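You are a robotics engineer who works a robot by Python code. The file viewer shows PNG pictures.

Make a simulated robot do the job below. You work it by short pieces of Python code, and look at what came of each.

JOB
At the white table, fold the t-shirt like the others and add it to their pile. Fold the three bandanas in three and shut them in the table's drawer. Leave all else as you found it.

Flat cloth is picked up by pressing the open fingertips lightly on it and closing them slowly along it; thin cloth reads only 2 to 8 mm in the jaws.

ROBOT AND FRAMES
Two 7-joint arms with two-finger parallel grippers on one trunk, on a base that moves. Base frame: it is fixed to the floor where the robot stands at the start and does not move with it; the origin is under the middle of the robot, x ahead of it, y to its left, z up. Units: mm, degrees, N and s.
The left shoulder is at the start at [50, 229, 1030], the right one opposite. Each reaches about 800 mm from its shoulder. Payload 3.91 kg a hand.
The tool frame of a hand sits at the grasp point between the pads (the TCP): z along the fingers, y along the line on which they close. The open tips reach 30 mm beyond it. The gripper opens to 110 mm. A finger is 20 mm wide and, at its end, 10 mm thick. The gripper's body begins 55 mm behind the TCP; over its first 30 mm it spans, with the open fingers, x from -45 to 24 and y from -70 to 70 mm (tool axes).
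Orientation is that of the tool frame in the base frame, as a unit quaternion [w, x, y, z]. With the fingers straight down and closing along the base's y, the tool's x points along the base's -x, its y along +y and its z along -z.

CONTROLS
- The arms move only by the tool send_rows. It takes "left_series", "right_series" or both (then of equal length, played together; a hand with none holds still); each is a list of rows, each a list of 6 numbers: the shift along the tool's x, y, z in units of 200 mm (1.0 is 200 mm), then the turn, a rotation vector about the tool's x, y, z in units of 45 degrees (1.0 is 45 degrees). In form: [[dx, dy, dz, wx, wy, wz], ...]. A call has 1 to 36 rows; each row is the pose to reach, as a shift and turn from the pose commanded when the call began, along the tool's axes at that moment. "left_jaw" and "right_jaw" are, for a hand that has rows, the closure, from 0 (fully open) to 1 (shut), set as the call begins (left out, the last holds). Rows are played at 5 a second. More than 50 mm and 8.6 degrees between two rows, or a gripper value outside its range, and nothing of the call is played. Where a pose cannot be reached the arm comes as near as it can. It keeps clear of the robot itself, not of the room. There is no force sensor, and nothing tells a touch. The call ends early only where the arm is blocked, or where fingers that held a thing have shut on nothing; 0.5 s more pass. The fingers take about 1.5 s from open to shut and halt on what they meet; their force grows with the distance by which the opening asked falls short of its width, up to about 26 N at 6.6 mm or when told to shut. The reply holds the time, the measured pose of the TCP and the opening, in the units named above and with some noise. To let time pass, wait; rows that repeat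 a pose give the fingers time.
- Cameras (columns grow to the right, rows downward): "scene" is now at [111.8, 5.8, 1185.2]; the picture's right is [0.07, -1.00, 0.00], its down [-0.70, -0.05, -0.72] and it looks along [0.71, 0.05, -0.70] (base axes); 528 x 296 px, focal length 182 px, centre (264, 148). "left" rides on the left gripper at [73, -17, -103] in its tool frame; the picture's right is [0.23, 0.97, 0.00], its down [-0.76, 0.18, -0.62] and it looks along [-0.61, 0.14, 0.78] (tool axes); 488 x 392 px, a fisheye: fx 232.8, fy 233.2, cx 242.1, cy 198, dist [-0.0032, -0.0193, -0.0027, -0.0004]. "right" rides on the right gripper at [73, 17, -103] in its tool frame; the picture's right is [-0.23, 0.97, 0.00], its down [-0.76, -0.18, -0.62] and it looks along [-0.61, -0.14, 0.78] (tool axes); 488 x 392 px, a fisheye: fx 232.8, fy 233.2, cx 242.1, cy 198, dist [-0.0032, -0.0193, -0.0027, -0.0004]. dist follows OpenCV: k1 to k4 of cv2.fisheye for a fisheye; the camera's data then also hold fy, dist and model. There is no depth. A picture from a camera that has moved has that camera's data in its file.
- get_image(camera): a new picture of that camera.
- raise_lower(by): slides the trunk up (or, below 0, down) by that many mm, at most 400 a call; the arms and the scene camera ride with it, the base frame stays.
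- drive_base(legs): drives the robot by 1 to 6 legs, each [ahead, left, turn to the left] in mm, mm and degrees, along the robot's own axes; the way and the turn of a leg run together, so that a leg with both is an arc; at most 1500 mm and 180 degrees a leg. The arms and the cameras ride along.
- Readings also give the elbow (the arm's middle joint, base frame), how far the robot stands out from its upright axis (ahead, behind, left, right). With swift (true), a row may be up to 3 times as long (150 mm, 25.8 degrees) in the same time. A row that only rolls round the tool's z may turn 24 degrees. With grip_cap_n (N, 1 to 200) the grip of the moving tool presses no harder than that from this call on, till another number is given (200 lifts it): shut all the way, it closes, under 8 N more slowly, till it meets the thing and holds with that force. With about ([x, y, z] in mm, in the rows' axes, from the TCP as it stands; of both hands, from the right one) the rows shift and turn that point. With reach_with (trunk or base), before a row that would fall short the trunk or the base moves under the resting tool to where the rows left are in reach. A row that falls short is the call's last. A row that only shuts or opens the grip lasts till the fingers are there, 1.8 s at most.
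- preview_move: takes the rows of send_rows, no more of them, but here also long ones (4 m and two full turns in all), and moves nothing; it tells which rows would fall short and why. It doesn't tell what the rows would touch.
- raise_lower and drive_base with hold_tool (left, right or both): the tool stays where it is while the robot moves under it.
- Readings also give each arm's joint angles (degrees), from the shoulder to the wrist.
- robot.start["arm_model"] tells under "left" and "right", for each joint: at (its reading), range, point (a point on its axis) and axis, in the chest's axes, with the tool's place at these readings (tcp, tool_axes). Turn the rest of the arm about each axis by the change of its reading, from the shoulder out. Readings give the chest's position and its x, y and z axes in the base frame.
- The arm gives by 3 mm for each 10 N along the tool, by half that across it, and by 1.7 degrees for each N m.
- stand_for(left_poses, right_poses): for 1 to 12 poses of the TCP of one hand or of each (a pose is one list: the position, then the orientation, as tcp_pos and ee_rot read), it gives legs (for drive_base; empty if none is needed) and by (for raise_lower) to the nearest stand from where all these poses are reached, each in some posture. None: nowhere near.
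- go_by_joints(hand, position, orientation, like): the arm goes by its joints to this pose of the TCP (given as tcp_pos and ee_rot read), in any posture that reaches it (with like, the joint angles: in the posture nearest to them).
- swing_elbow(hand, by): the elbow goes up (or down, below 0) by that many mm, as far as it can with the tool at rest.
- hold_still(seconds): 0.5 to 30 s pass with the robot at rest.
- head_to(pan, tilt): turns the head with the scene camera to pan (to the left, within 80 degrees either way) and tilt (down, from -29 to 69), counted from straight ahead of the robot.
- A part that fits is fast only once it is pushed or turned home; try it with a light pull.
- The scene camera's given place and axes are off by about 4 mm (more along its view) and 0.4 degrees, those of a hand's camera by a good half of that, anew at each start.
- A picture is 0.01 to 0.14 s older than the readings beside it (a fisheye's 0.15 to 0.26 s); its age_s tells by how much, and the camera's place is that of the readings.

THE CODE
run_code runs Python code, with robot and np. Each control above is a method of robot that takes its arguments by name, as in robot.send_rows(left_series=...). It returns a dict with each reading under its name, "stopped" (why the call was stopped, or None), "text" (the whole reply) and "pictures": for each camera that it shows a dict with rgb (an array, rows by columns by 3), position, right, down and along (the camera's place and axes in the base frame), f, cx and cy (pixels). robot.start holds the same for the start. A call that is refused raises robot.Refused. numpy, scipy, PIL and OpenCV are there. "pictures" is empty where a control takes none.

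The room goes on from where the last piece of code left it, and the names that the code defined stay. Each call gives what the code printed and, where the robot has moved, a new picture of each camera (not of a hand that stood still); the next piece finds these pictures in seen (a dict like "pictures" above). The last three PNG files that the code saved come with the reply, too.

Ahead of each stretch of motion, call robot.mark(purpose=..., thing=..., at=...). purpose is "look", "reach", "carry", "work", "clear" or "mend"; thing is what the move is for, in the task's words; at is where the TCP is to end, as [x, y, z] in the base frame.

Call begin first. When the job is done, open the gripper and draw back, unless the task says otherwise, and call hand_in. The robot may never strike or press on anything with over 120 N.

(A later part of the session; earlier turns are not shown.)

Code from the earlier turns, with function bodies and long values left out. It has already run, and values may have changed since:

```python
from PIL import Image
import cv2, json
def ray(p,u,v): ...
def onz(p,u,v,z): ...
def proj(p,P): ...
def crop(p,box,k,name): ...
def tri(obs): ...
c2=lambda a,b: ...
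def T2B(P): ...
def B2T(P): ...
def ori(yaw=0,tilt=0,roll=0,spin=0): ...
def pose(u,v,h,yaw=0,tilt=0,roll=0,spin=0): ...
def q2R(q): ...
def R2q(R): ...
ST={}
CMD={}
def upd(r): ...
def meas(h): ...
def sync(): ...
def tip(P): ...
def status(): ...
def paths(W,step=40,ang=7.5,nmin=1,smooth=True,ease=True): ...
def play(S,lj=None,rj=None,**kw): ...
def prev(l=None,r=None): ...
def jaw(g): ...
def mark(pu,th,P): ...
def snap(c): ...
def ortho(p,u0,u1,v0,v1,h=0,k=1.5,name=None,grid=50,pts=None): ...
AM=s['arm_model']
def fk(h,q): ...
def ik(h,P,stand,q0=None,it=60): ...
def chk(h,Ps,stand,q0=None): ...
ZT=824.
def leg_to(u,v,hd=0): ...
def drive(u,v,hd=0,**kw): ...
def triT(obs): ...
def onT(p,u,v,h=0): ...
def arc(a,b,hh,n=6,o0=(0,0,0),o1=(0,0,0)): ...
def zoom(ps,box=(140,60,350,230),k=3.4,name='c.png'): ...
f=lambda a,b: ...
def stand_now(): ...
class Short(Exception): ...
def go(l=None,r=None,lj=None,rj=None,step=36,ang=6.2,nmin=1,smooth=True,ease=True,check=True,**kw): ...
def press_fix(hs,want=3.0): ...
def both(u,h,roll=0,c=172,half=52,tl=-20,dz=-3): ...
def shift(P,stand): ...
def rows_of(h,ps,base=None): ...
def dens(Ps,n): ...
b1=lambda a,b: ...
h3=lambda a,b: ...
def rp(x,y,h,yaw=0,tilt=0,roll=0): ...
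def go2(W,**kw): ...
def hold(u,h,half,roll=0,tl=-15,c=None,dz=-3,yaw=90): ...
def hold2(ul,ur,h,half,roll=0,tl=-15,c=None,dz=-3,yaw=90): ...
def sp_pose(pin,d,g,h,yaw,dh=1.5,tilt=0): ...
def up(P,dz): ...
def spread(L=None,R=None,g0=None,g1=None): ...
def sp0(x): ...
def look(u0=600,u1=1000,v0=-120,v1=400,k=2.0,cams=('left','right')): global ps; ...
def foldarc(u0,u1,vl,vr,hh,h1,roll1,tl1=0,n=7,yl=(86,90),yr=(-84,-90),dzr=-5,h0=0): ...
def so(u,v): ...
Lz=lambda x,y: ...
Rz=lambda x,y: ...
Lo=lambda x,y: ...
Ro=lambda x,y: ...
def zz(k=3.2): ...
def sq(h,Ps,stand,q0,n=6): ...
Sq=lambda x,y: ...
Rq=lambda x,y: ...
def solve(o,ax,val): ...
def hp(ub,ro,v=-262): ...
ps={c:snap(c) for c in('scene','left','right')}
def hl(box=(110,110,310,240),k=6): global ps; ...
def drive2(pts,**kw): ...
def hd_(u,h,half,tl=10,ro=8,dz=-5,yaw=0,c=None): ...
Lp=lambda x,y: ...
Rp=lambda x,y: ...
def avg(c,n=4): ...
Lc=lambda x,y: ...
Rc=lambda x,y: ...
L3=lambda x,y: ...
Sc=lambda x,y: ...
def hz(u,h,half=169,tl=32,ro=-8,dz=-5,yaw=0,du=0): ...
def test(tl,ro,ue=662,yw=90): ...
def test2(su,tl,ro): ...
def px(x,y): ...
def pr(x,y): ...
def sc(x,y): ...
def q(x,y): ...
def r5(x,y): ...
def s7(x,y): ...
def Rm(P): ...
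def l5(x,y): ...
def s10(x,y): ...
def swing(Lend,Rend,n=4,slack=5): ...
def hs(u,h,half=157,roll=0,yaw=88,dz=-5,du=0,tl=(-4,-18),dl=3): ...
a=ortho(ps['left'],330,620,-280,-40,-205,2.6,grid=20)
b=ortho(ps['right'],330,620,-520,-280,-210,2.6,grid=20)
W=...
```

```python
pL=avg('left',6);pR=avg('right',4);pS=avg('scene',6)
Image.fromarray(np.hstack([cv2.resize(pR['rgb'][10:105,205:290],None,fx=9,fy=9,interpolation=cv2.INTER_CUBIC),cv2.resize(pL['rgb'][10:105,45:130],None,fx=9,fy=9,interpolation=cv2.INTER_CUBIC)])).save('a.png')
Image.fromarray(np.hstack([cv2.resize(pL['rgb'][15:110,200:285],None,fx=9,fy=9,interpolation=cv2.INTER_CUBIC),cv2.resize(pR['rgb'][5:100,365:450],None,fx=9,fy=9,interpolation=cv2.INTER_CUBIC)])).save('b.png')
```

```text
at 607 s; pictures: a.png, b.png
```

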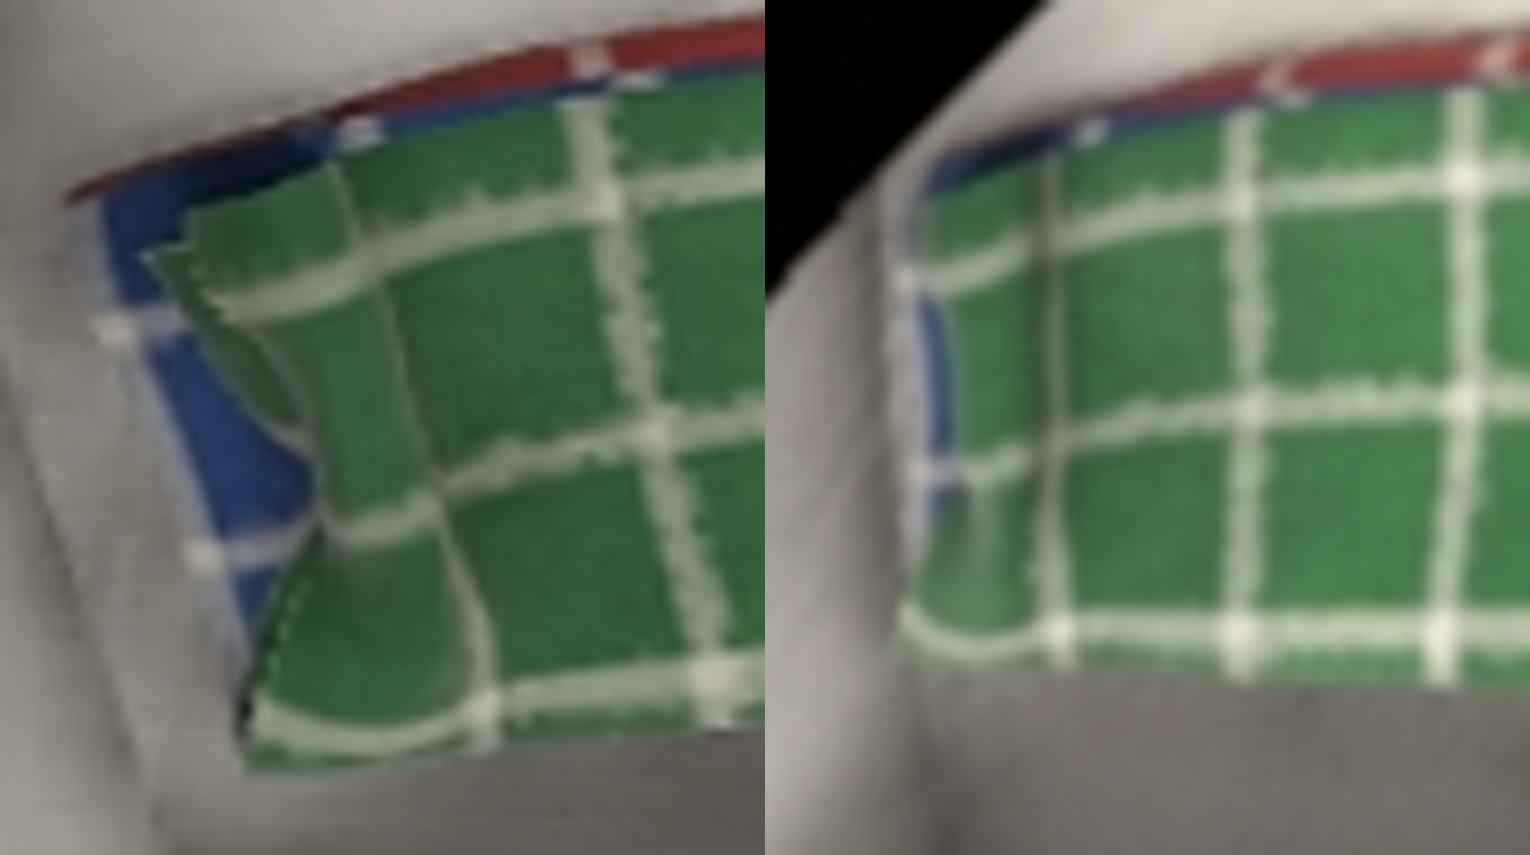

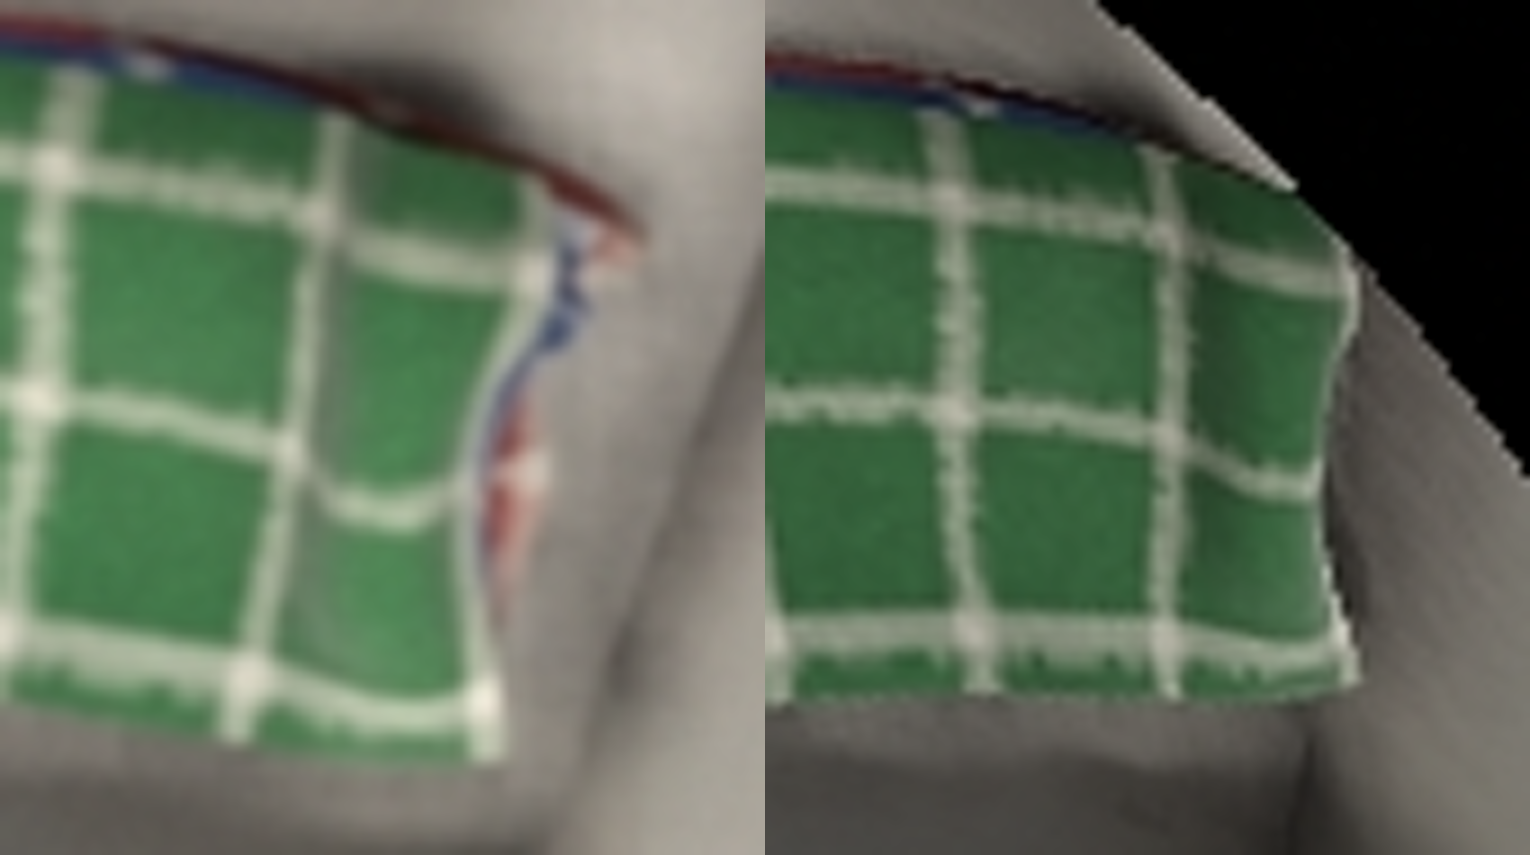

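```python
def a9(x,y): return (205+x/9-.44,10+y/9-.44)
def b9(x,y): return (45+(x-765)/9-.44,10+y/9-.44)
def c9(x,y): return (200+x/9-.44,15+y/9-.44)
def d9(x,y): return (365+(x-765)/9-.44,5+y/9-.44)
for k,(a,b) in {'flatR':((655,435),(1245,410)),'footR':((435,497),(1055,445)),'archR':((365,532),(990,478)),'farcorner':((248,770),(905,635)),'blue':((205,560),(920,472))}.items(): print(k,triT([(pR,*a9(*a)),(pL,*b9(*b))]))
for k,(a,b) in {'flatL':((40,398),(957,410)),'footL':((290,452),(1170,442)),'archL':((395,515),(1275,485)),'edgeL':((465,490),(1315,485))}.items(): print(k,triT([(pL,*c9(*a)),(pR,*d9(*b))]))
```

```text
flatR (array([ 521.1, -360.6, -196.6]), [3.6, 3.6])
footR (array([ 521.1, -397.4, -185.1]), [3.4, 3.4])
archR (array([ 523.1, -409.1, -178.5]), [4.2, 4.2])
farcorner (array([ 559.4, -438.6, -180.2]), [1.4, 1.4])
blue (array([ 525.3, -436.7, -190.1]), [3.4, 3.4])
flatL (array([ 516.3, -184.3, -193. ]), [4.4, 4.4])
footL (array([ 514.5, -143.2, -181.5]), [4.1, 4.1])
archL (array([ 516.4, -125.9, -169. ]), [4.6, 4.6])
edgeL (array([ 512.5, -116.2, -169.4]), [2.0, 2.0])
at 607 s; pictures: none, as the robot has not moved
```

```python
status()
```

```text
left tip [ 500.6 -135.3   34.7] cmd [ 500.  -135.5   35. ] dang 0.2 gap 41.8 q [91, 32, -119, 113, -117, 67, -89] elb [399. 112. 386.]
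right tip [ 500.4 -406.1   30.7] cmd [ 500.  -405.5   30. ] dang 0.1 gap 42.4 q [90, 34, -119, 114, -118, 67, -90] elb [ 394. -652.  381.]
base [  77. -267.] hd 0.1 chest z 1214.9 t 607.1 stopped None
at 607 s; pictures: none, as the robot has not moved
```

```python
hl((130,90,400,296),4)
Image.fromarray(cv2.resize(ps['scene']['rgb'],None,fx=2.5,fy=2.5,interpolation=cv2.INTER_CUBIC)).save('a.png')
print({k:v for k,v in ST.items() if 'stand' in k or 'head' in k})
```

```text
{'robot x, y, heading': [146.7, -235.5, 16.0], 'stands out': [450.0, 300.0, 450.0, 460.0], 'head pan, tilt': [-0.1, 42.1]}
at 607 s; pictures: b.png, c.png, a.png
```

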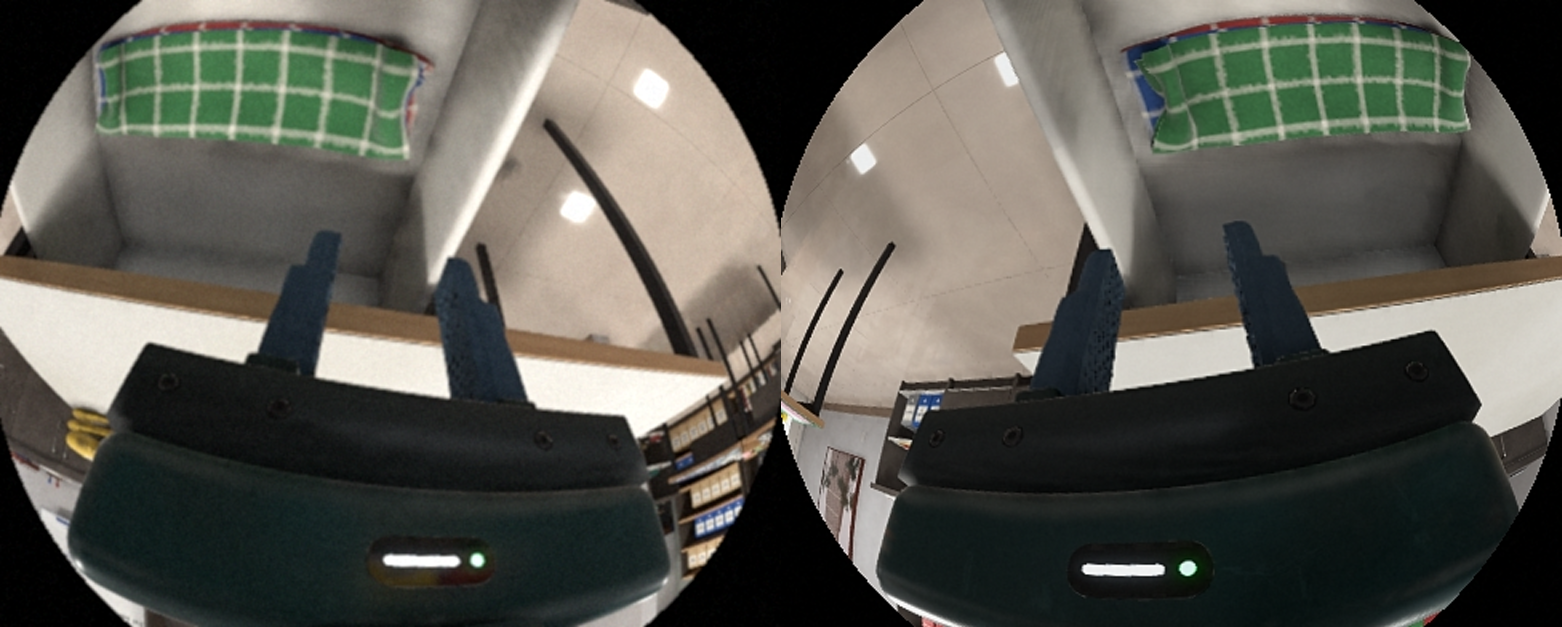

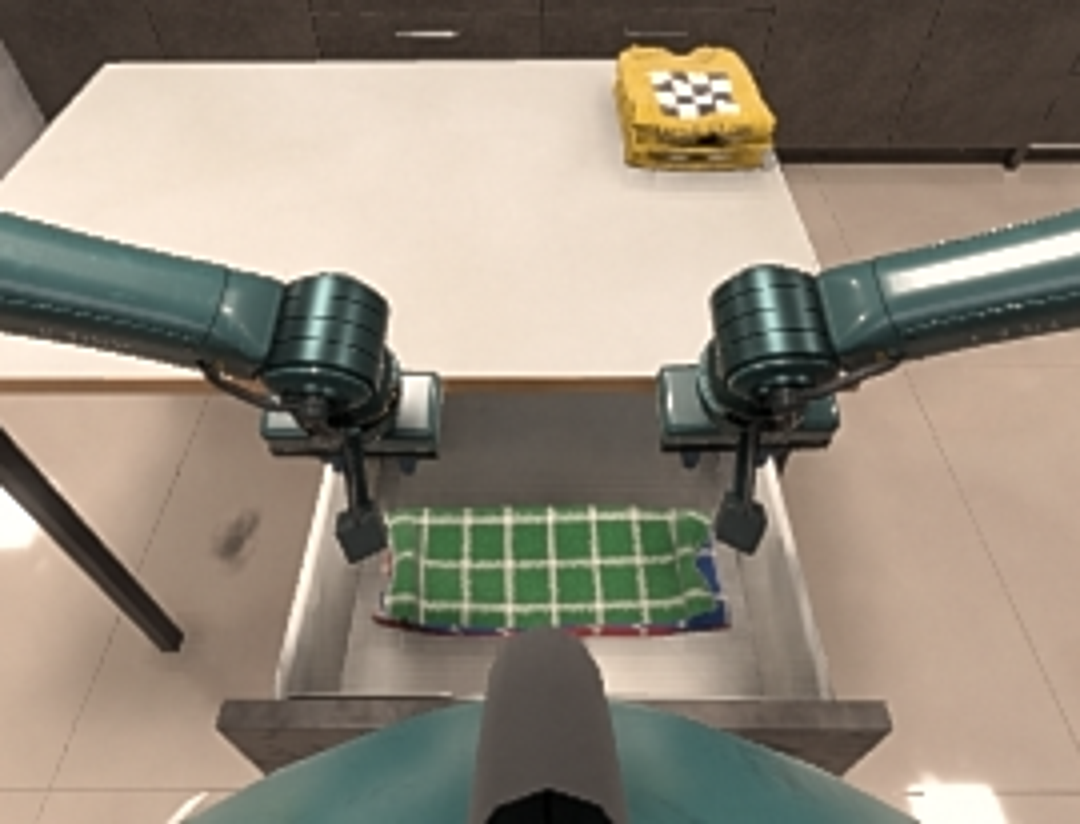

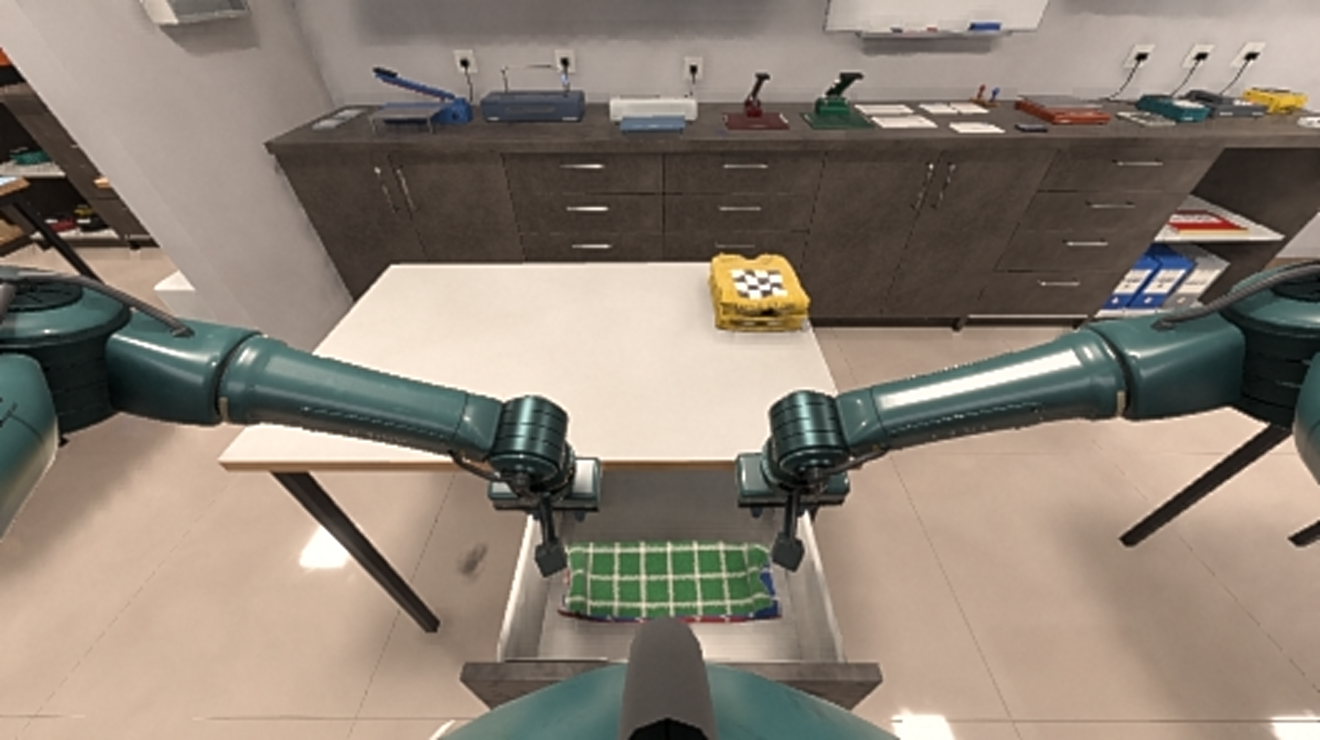

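```python
p=avg('scene');ortho(p,250,700,-600,0,-27,1.8,'a.png')
st=stand_now();q0=ST['right_joint angles']
for v in(-430,-455):
  for tl,ro in((0,0),(10,0),(20,0),(10,15),(20,15),(0,20)):
    W=[pose(400,v+10,25,0,12,ro/2),pose(305,v,5,0,tl,ro),pose(300,v,-70,0,tl,ro),pose(460,v,-80,0,38,ro/2),pose(612,v,-90,0,58,0)]
    o=sq('right',[CMD['right']]+W,st,q0)
    t=robot.preview_move(right_series=rows_of('right',W))
    print(v,tl,ro,[round(x[0]) for x in o],o[3][1].round(),o[-1][1].round(),'|',t['text'][:230].replace('\n',' '))
```

```text
-430 0 0 [0, 0, 0, 0, 27, 51] [  72.   40. -131.  128. -138.   63.  -74.] [  78.   11. -144.   84. -161.   61.  -47.] | right hand would fall short: row 4, 5 (row 4: joint 3, 5 at its end (1 is at the shoulder); short by 42.0 mm and 12.0 degrees; another posture of the arm reaches the last pose; with reach_with the robot looks for a place from whic
-430 10 0 [0, 0, 11, 3, 27, 51] [  71.   37. -137.  132. -155.   68.  -61.] [  78.   11. -144.   84. -161.   61.  -47.] | right hand would fall short: row 3, 4, 5 (row 3: the arm would meet the robot's body; short by 67.0 mm and 0.0 degrees; another posture of the arm reaches the last pose; with reach_with the robot looks for a place from which the r
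-430 20 0 [0, 0, 23, 15, 27, 51] [  73.   27. -144.  132. -161.   77.  -46.] [  78.   11. -144.   84. -161.   61.  -47.] | right hand would fall short: row 2, 3, 4, 5 (row 2: joint 4 at its end (1 is at the shoulder); short by 23.0 mm and 2.0 degrees; another posture of the arm reaches the last pose; with reach_with the robot looks for a place from wh
-430 10 15 [0, 0, 14, 5, 56, 62] [  49.   60. -113.  132. -161.   52.  -86.] [  -2.    9.  -11.   84. -161.   25. -169.] | right hand would fall short: row 4, 5 (row 4: joint 5 at its end (1 is at the shoulder); short by 105.0 mm and 21.0 degrees; another posture of the arm reaches the last pose; with reach_with the robot looks for a place from which 
-430 20 15 [0, 0, 26, 16, 34, 83] [ -43.   10.   -4.  133. -161.   68. -169.] [   1.   17.  -20.   83. -161.   21. -169.] | right hand would fall short: row 2, 3, 4, 5 (row 2: joint 4 at its end (1 is at the shoulder); short by 32.0 mm and 3.0 degrees; another posture of the arm reaches the last pose; with reach_with the robot looks for a place from wh
-430 0 20 [0, 0, 0, 0, 51, 74] [  69.   57. -130.  127. -142.   37.  -89.] [   1.   17.  -20.   83. -161.   21. -169.] | right hand would fall short: row 4, 5 (row 4: joint 5 at its end (1 is at the shoulder); short by 54.0 mm and 15.0 degrees; another posture of the arm reaches the last pose; with reach_with the robot looks for a place from which t
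-455 0 0 [0, 0, 0, 0, 33, 57] [  73.   46. -132.  129. -140.   61.  -78.] [  78.   15. -144.   85. -161.   59.  -48.] | right hand would fall short: row 4, 5 (row 4: joint 5 at its end (1 is at the shoulder); short by 55.0 mm and 15.0 degrees; another posture of the arm reaches the last pose; with reach_with the robot looks for a place from which t
-455 10 0 [0, 0, 16, 8, 33, 57] [  75.   41. -142.  133. -158.   65.  -60.] [  78.   15. -144.   85. -161.   59.  -48.] | right hand would fall short: row 2, 4, 5 (row 2: joint 4 at its end (1 is at the shoulder); short by 8.0 mm and 0.0 degrees; another posture of the arm reaches the last pose; with reach_with the robot looks for a place from which 
-455 20 0 [0, 0, 30, 22, 33, 57] [  74.   33. -144.  133. -161.   74.  -51.] [  78.   15. -144.   85. -161.   59.  -48.] | right hand would fall short: row 2, 3, 4, 5 (row 2: joint 4 at its end (1 is at the shoulder); short by 34.0 mm and 3.0 degrees; another posture of the arm reaches the last pose; with reach_with the robot looks for a place from wh
-455 10 15 [0, 0, 13, 5, 51, 68] [  54.   65. -119.  132. -161.   47.  -87.] [   0.   19.  -18.   84. -161.   21. -169.] | right hand would fall short: row 4, 5 (row 4: joint 5 at its end (1 is at the shoulder); short by 80.0 mm and 16.0 degrees; another posture of the arm reaches the last pose; with reach_with the robot looks for a place from which t
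-455 20 15 [0, 0, 25, 15, 26, 53] [ -42.   28.  -10.  133. -161.   61. -158.] [  -2.   10.   -9.   85. -161.   25. -169.] | right hand would fall short: row 2, 4, 5 (row 2: joint 4 at its end (1 is at the shoulder); short by 33.0 mm and 4.0 degrees; another posture of the arm reaches the last pose; with reach_with the robot looks for a place from which
-455 0 20 [0, 0, 0, 0, 18, 53] [  71.   62. -132.  127. -139.   34.  -95.] [  -2.   10.   -9.   85. -161.   25. -169.] | right hand would fall short: row 4, 5 (row 4: joint 5 at its end (1 is at the shoulder); short by 35.0 mm and 10.0 degrees; another posture of the arm reaches the last pose; with reach_with the robot looks for a place from which t
at 607 s; pictures: scene, a.png
```

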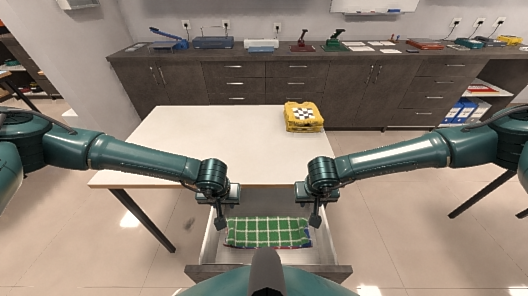

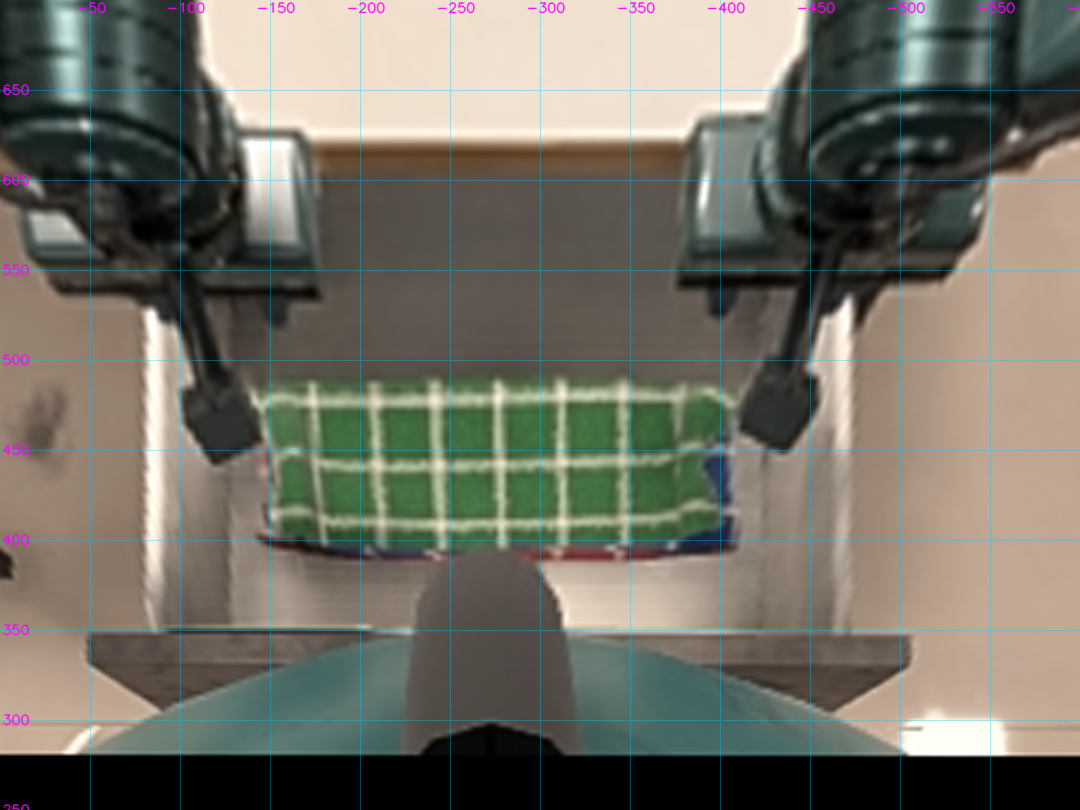

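```python
def gpts(P,gap=0):
    pts=[]
    for z in np.linspace(-55,30,8):
        w=10+ (30-z)/85*14
        for x in(-10,10):
            for y in(-gap/2-w,gap/2+w): pts.append([x,y,z])
    for z in(-55,-70,-85):
        for x in np.linspace(-45,24,4):
            for y in np.linspace(-70,70,7): pts.append([x,y,z])
    for z in(-100,-115,-130):
        for x in np.linspace(-52,35,4):
            for y in np.linspace(-75,75,7): pts.append([x,y,z])
    for z in(-150,-180,-210,-240):
        for a in np.linspace(0,6.28,12): pts.append([50*np.cos(a),50*np.sin(a),z])
    for dx in(-22,22):
        for dy in(-22,22):
            for dz in(-30,10): pts.append([80+dx,17+dy,-103+dz])
    return B2T(P[0]+np.array(pts)@P[1].T)-[0,0,ZT]
def dbox(Q,lo,hi): 
    d=np.maximum(np.maximum(np.array(lo)-Q,Q-np.array(hi)),0);return np.linalg.norm(d,axis=1)
res=[]
v=-450
Pst=pose(305,v,-70,0,0,0)
o=sq('right',[CMD['right'],pose(400,v,25,0,8,0),pose(305,v,5,0,0,0),Pst],st,q0);qs=o[-1][1]
for yaw in(-60,-30,0,20,40,60):
  for lean in(35,45,55):
    for side in(-15,0,15,30):
      # finger direction: lean ahead, side to the left
      d=np.array([np.tan(np.radians(lean)),np.tan(np.radians(side)),-1]);d/=np.linalg.norm(d)
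      c,s=np.cos(np.radians(yaw)),np.sin(np.radians(yaw));dl=np.array([c*d[0]+s*d[1],-s*d[0]+c*d[1],d[2]])
      ro=np.degrees(np.arcsin(dl[1]));tl=np.degrees(np.arctan2(dl[0],-dl[2]))
      P=pose(610,v,-100,yaw,tl,ro)
      o=sq('right',[Pst,P],st,qs,n=8)
      cl=dbox(gpts(P),[601,-565,-27],[1200,400,0]).min()
      res.append((round(o[-1][0]),yaw,lean,side,round(tl),round(ro),round(cl),o[-1][1].round().tolist()))
for r_ in res:
    if r_[0]<3: print(r_)
print(AM['right']['range'])
```

```text
(0, -60, 35, -15, 30, 22, 0, [61.0, 27.0, -109.0, 82.0, -157.0, 62.0, -37.0])
(0, -60, 35, 0, 19, 30, 0, [59.0, 35.0, -105.0, 85.0, -160.0, 48.0, -36.0])
(0, -60, 35, 15, 7, 36, 0, [55.0, 41.0, -100.0, 85.0, -157.0, 31.0, -38.0])
(0, -60, 35, 30, -9, 42, 0, [55.0, 44.0, -101.0, 79.0, -133.0, 11.0, -53.0])
(1, -60, 45, -15, 36, 31, 1, [77.0, 15.0, -144.0, 84.0, -161.0, 58.0, -4.0])
(0, -60, 45, 30, 0, 49, 0, [33.0, 43.0, -72.0, 82.0, -161.0, 16.0, -51.0])
(0, -60, 55, 30, 12, 56, 15, [7.0, 28.0, -33.0, 82.0, -161.0, 18.0, -94.0])
(0, -30, 35, -15, 37, 5, 0, [66.0, 26.0, -117.0, 82.0, -154.0, 60.0, -58.0])
(0, -30, 35, 0, 31, 17, 0, [65.0, 34.0, -114.0, 85.0, -159.0, 46.0, -59.0])
(0, -30, 35, 15, 25, 28, 0, [62.0, 40.0, -110.0, 85.0, -159.0, 29.0, -63.0])
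(0, -30, 35, 30, 18, 39, 0, [60.0, 43.0, -109.0, 79.0, -147.0, 8.0, -73.0])
(0, -30, 45, -15, 45, 11, 0, [77.0, 15.0, -144.0, 84.0, -161.0, 58.0, -29.0])
(0, -30, 45, 30, 30, 41, 10, [32.0, 43.0, -71.0, 82.0, -161.0, 17.0, -93.0])
(0, -30, 55, 30, 43, 41, 29, [7.0, 28.0, -32.0, 82.0, -159.0, 18.0, -137.0])
(0, 0, 35, -15, 35, -12, 0, [70.0, 23.0, -124.0, 82.0, -152.0, 58.0, -77.0])
(0, 0, 35, 0, 35, 0, 3, [70.0, 32.0, -122.0, 85.0, -158.0, 44.0, -78.0])
(0, 0, 35, 15, 35, 12, 0, [65.0, 39.0, -114.0, 85.0, -161.0, 28.0, -86.0])
(0, 0, 35, 30, 35, 25, 0, [63.0, 42.0, -114.0, 79.0, -160.0, 7.0, -88.0])
(0, 0, 45, -15, 45, -11, 9, [77.0, 15.0, -144.0, 84.0, -161.0, 58.0, -50.0])
(0, 0, 45, 30, 45, 22, 2, [32.0, 43.0, -71.0, 82.0, -160.0, 17.0, -121.0])
(0, 20, 35, -15, 30, -23, 0, [73.0, 21.0, -129.0, 82.0, -150.0, 57.0, -91.0])
(0, 20, 35, 0, 33, -11, 0, [73.0, 30.0, -127.0, 85.0, -158.0, 43.0, -90.0])
(0, 20, 35, 15, 37, 1, 0, [65.0, 39.0, -115.0, 85.0, -161.0, 28.0, -102.0])
(0, 20, 35, 30, 41, 13, 0, [63.0, 42.0, -114.0, 79.0, -161.0, 7.0, -105.0])
(0, 20, 45, -15, 40, -24, 15, [77.0, 15.0, -143.0, 84.0, -161.0, 58.0, -66.0])
(0, 20, 45, 30, 49, 8, 0, [33.0, 43.0, -72.0, 82.0, -161.0, 17.0, -134.0])
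(0, 40, 35, -15, 20, -32, 0, [76.0, 19.0, -135.0, 82.0, -148.0, 55.0, -107.0])
(0, 40, 35, 0, 28, -22, 0, [76.0, 28.0, -132.0, 85.0, -158.0, 42.0, -103.0])
(0, 40, 35, 15, 35, -11, 0, [65.0, 39.0, -114.0, 85.0, -161.0, 28.0, -118.0])
(0, 40, 35, 30, 42, 0, 0, [64.0, 42.0, -115.0, 79.0, -161.0, 7.0, -119.0])
(0, 40, 45, -15, 31, -36, 9, [77.0, 15.0, -143.0, 84.0, -161.0, 58.0, -85.0])
(0, 40, 45, 30, 49, -8, 0, [31.0, 43.0, -70.0, 82.0, -159.0, 17.0, -150.0])
(0, 60, 35, -15, 7, -36, 0, [80.0, 15.0, -141.0, 82.0, -145.0, 52.0, -126.0])
(0, 60, 35, 0, 19, -30, 0, [79.0, 25.0, -138.0, 85.0, -158.0, 40.0, -118.0])
(0, 60, 35, 15, 30, -22, 0, [65.0, 39.0, -114.0, 85.0, -161.0, 28.0, -136.0])
(0, 60, 35, 30, 40, -14, 0, [64.0, 42.0, -115.0, 79.0, -161.0, 7.0, -135.0])
(0, 60, 45, -15, 15, -44, 4, [77.0, 15.0, -143.0, 84.0, -161.0, 58.0, -109.0])
(0, 60, 45, 30, 45, -22, 0, [30.0, 43.0, -67.0, 82.0, -157.0, 17.0, -169.0])
[[-66.0, 170.0], [-23.0, 147.0], [-147.0, 147.0], [2.0, 144.0], [-164.0, 164.0], [-115.0, 115.0], [-172.0, 172.0]]
at 607 s; pictures: none, as the robot has not moved
```

```python
def fpose(uf,v,h,tl,ro,gap=0):
    "pose whose foremost finger point is at u=uf"
    P=pose(0,v,h,0,tl,ro)
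    Q=B2T(P[0]+np.array([[x,y,30] for x in(-10,10) for y in(-gap/2-10,gap/2+10)])@P[1].T)
    return pose(uf-Q[:,0].max(),v,h,0,tl,ro)
for v in(-420,-445):
  for tl,ro in((36,0),(38,-8),(40,-12),(42,-15),(45,-15)):
    W=[pose(400,v,25,0,8,0),pose(308,v,5,0,0,0),pose(305,v,-62,0,0,0),fpose(400,v,-64,10,ro*.3),fpose(510,v,-66,tl*.62,ro*.7),fpose(624,v,-68,tl,ro)]
    S=paths({'right':W},30,6)['right']
    t=robot.preview_move(right_series=rows_of('right',S))
    cl=min(dbox(gpts(P),[601,-565,-27],[1200,400,0]).min() for P in S)
    print(v,tl,ro,len(S),'clear',round(cl,1),'|',t['text'][:200].replace('\n',' '))
```

```text
-420 36 0 19 clear 5.5 | every row is in reach
-420 38 -8 19 clear 4.9 | every row is in reach
-420 40 -12 19 clear 5.8 | every row is in reach
-420 42 -15 19 clear 7.2 | every row is in reach
-420 45 -15 19 clear 9.0 | every row is in reach
-445 36 0 20 clear 5.5 | every row is in reach
-445 38 -8 20 clear 4.9 | every row is in reach
-445 40 -12 20 clear 5.8 | every row is in reach
-445 42 -15 20 clear 7.2 | every row is in reach
-445 45 -15 20 clear 9.0 | every row is in reach
at 607 s; pictures: scene
```

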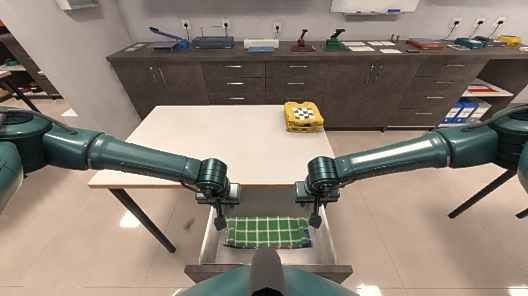

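```python
v=-435
for tl,ro,hh in((42,0,-75),(45,0,-78),(45,-8,-78),(48,-8,-80),(48,-15,-80),(52,-15,-80)):
    W=[pose(400,v,25,0,8,0),pose(308,v,5,0,0,0),pose(305,v,-66,0,0,0),fpose(400,v,-70,10,ro*.3),fpose(510,v,hh+4,tl*.62,ro*.7),fpose(624,v,hh,tl,ro)]
    S=paths({'right':W},30,6)['right']
    t=robot.preview_move(right_series=rows_of('right',S))
    cl=min(dbox(gpts(P),[601,-565,-27],[1200,400,0]).min() for P in S)
    print(v,tl,ro,len(S),'clear',round(cl,1),'|',t['text'][:200].replace('\n',' '))
```

```text
-435 42 0 20 clear 10.8 | right hand would fall short: row 20 (row 20: joint 3, 5 at its end (1 is at the shoulder); short by 10.0 mm and 2.0 degrees; another posture of the arm reaches the last pose; with reach_with the robot
-435 45 0 20 clear 14.9 | right hand would fall short: row 19, 20 (row 19: joint 5 at its end (1 is at the shoulder); short by 18.0 mm and 4.0 degrees; another posture of the arm reaches the last pose; with reach_with the robo
-435 45 -8 20 clear 8.7 | every row is in reach
-435 48 -8 20 clear 10.4 | every row is in reach
-435 48 -15 20 clear 3.1 | every row is in reach
-435 52 -15 19 clear 7.9 | every row is in reach
at 607 s; pictures: scene
```

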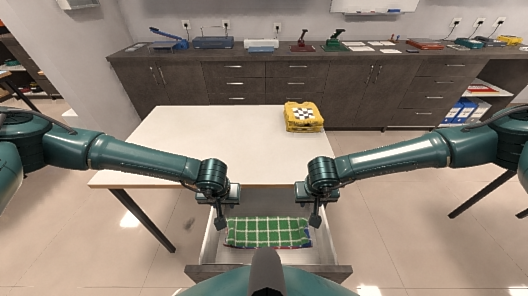

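```python
v=-435
W=[pose(400,v,25,0,8,0),pose(312,v,8,0,0,0),pose(305,v,-64,0,0,0)]
mark('reach','the drawer',W[-1])
go(r=W,rj=1,step=28);status();hl((130,90,400,296),4)
```

```text
left tip [ 500.6 -135.3   34.6] cmd [ 500.  -135.5   35. ] dang 0.2 gap 41.8 q [91, 32, -119, 113, -117, 67, -89] elb [399. 112. 386.]
right tip [ 306.1 -435.2  -64.2] cmd [ 305. -435.  -64.] dang 0.2 gap 0.0 q [71, 43, -128, 129, -137, 64, -78] elb [ 347. -696.  302.]
base [  77. -267.] hd 0.1 chest z 1214.1 t 609.6 stopped None
at 610 s; pictures: scene, right, b.png, c.png
```

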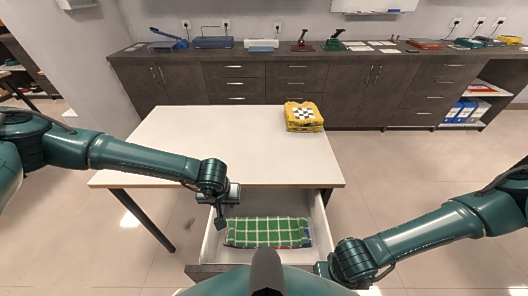

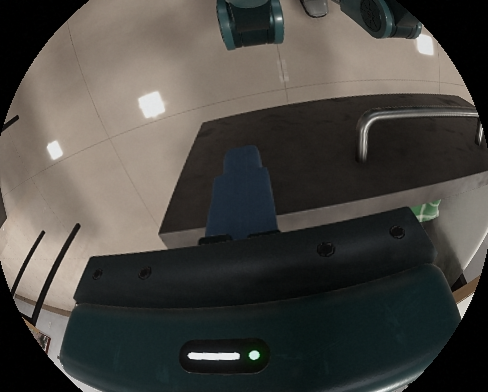

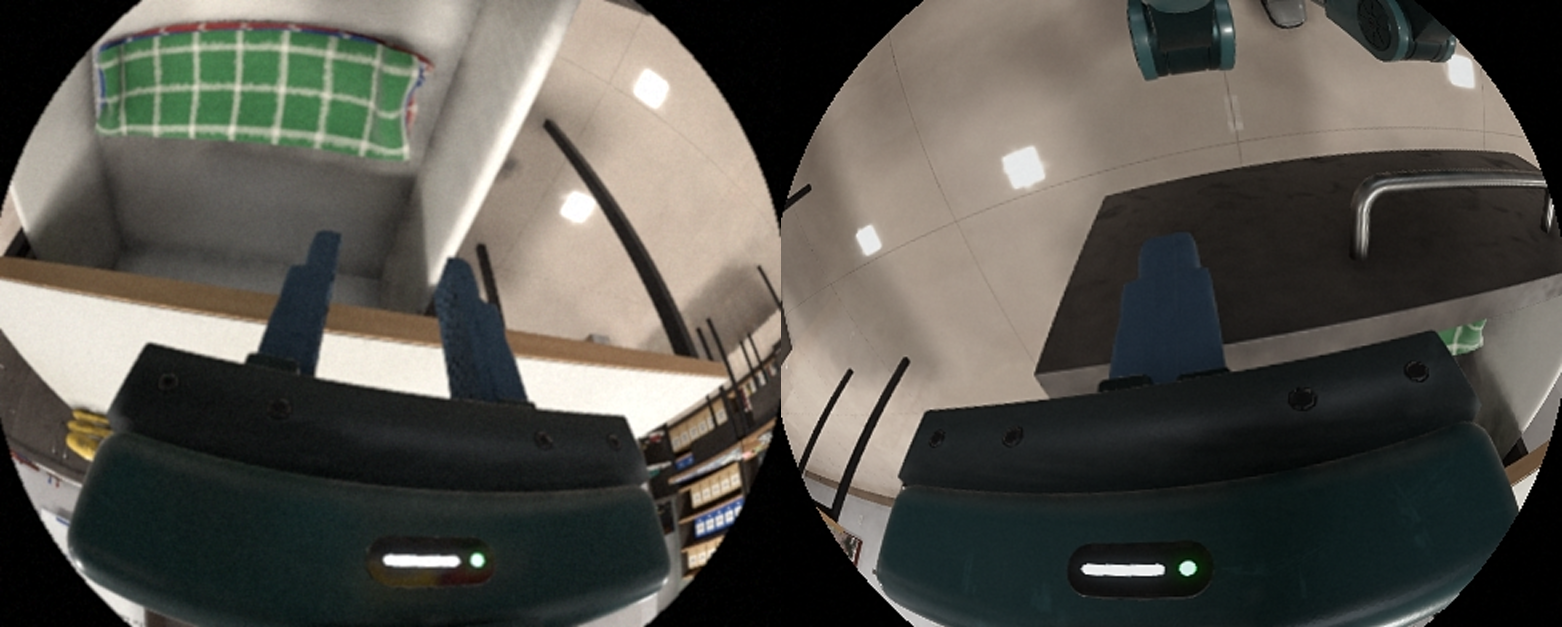

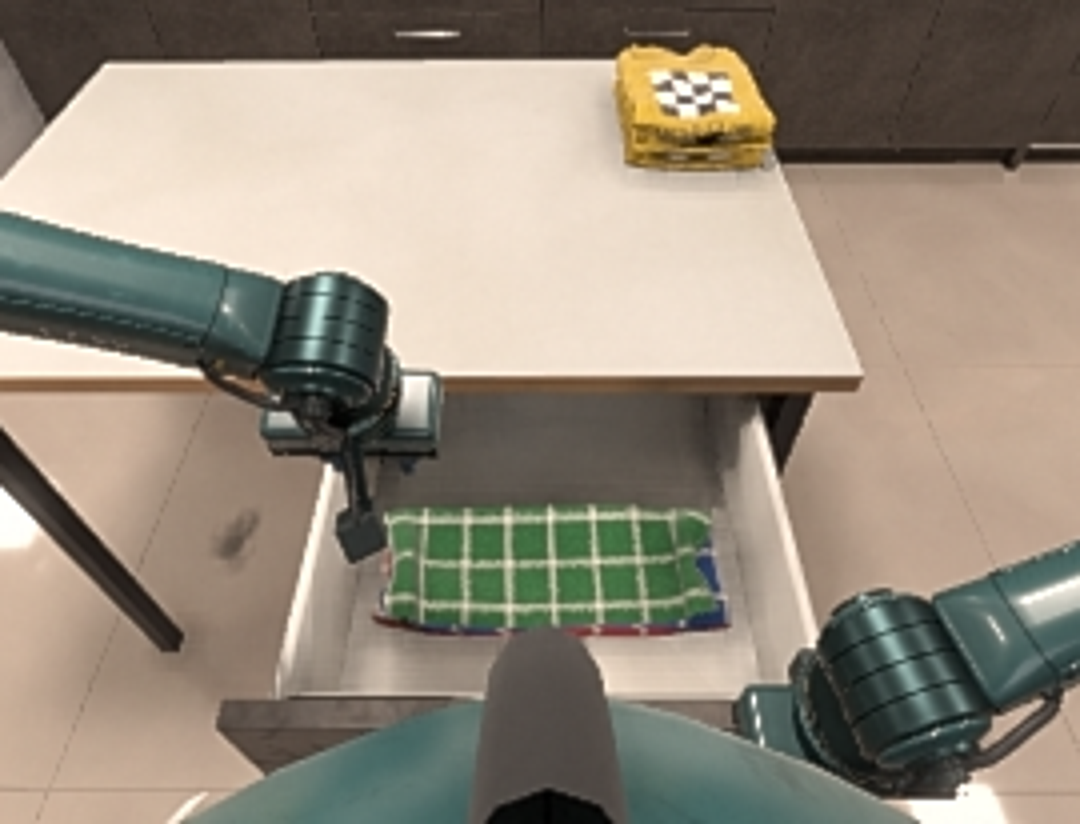

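```python
W=[fpose(335,v,-66,3,0),fpose(400,v,-68,11,-2.5),fpose(510,v,-72,31,-5.6),fpose(595,v,-75,46,-8)]
mark('work','the drawer',fpose(619,v,-75,48,-8))
go(r=W,step=[10,16,18,16]);status();hl((130,90,400,296),4)
```

```text
left tip [ 500.8 -135.2   34.9] cmd [ 500.  -135.5   35. ] dang 0.2 gap 41.8 q [91, 32, -119, 113, -117, 67, -89] elb [399. 112. 386.]
right tip [ 585.2 -434.4  -75.6] cmd [ 587.1 -435.   -75. ] dang 0.4 gap 0.0 q [80, 17, -144, 94, -164, 62, -47] elb [ 420. -574.  325.]
base [  77. -267.] hd 0.1 chest z 1214.6 t 613.4 stopped None
at 613 s; pictures: scene, right, b.png, c.png
```

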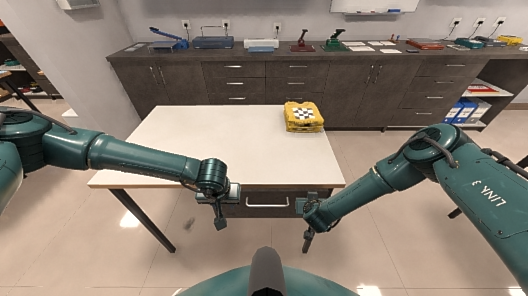

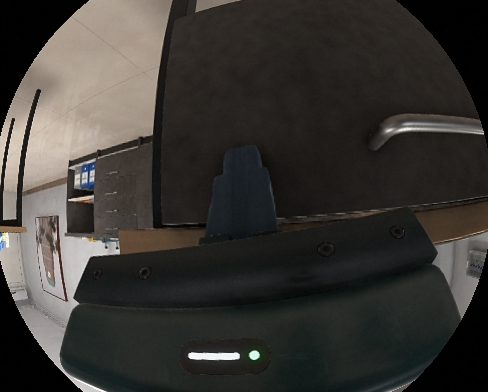

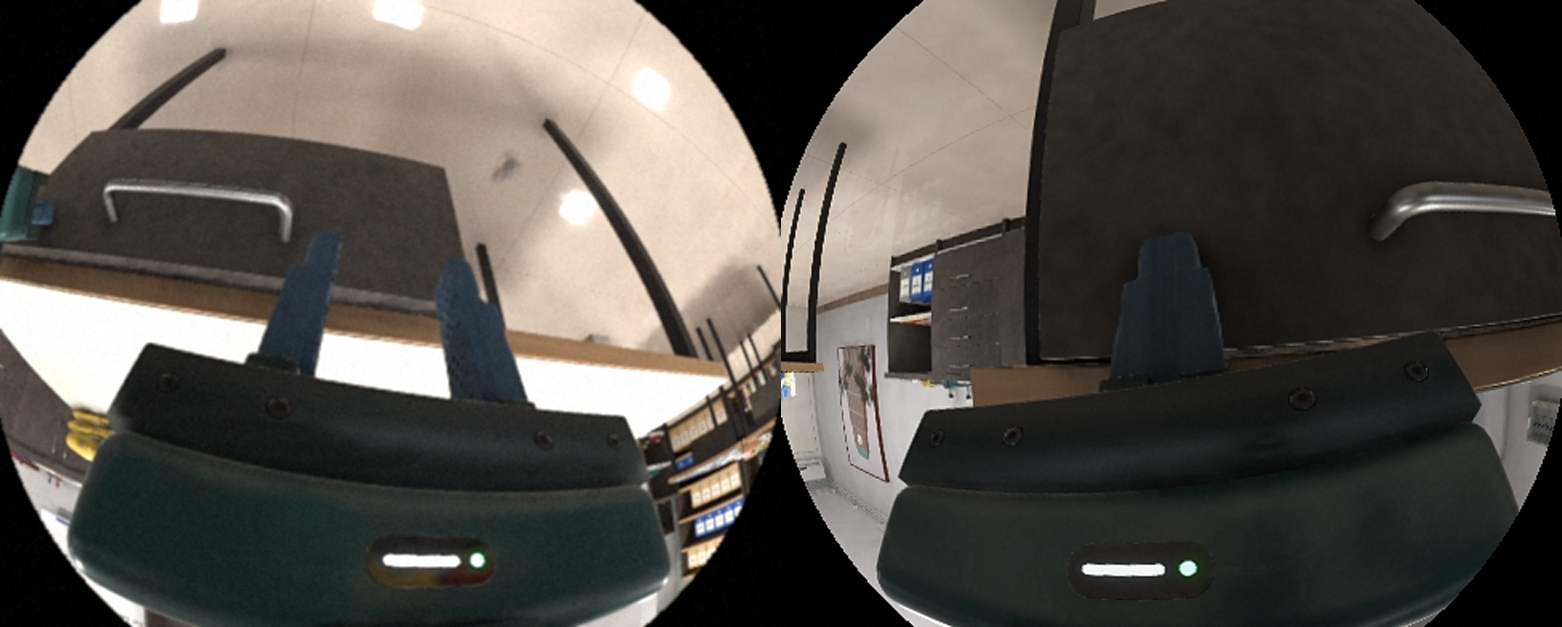

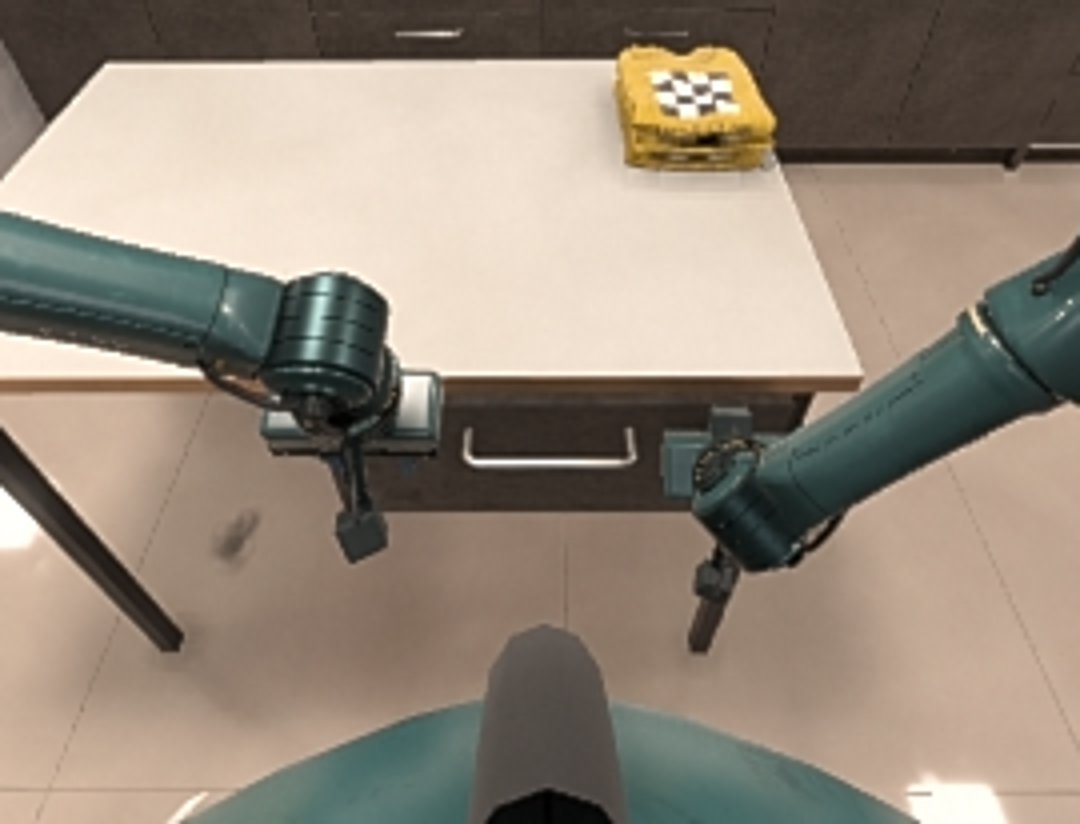

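```python
def lag(): return (tip(CMD['right'])-tip(meas('right'))).round(1)
go(r=fpose(621,v,-75,47,-10),step=6);print(621,tip(meas('right')).round(1),lag(),ST['right_joint angles'])
if lag()[0]<4:
    go(r=fpose(627,v,-75,47,-10),step=3);print(627,tip(meas('right')).round(1),lag(),ST['right_joint angles'])
status();hl((130,90,400,296),4)
```

```text
621 [ 614.4 -435.1  -73.7] [-1.5  0.1 -1.3] [76.8, 18.6, -136.8, 87.9, -163.2, 62.6, -55.3]
627 [ 615.7 -435.3  -74. ] [ 3.3  0.3 -1. ] [76.8, 18.5, -136.7, 87.3, -162.7, 62.0, -55.6]
left tip [ 500.1 -135.4   35.4] cmd [ 500.  -135.5   35. ] dang 0.2 gap 41.8 q [91, 32, -119, 113, -117, 67, -89] elb [399. 112. 386.]
right tip [ 615.7 -435.3  -74. ] cmd [ 618.9 -435.   -75. ] dang 0.3 gap 0.0 q [77, 18, -137, 87, -163, 62, -56] elb [ 414. -581.  308.]
base [  76. -267.] hd 0.1 chest z 1214.0 t 615.5 stopped None
at 616 s; pictures: scene, right, b.png, c.png
```

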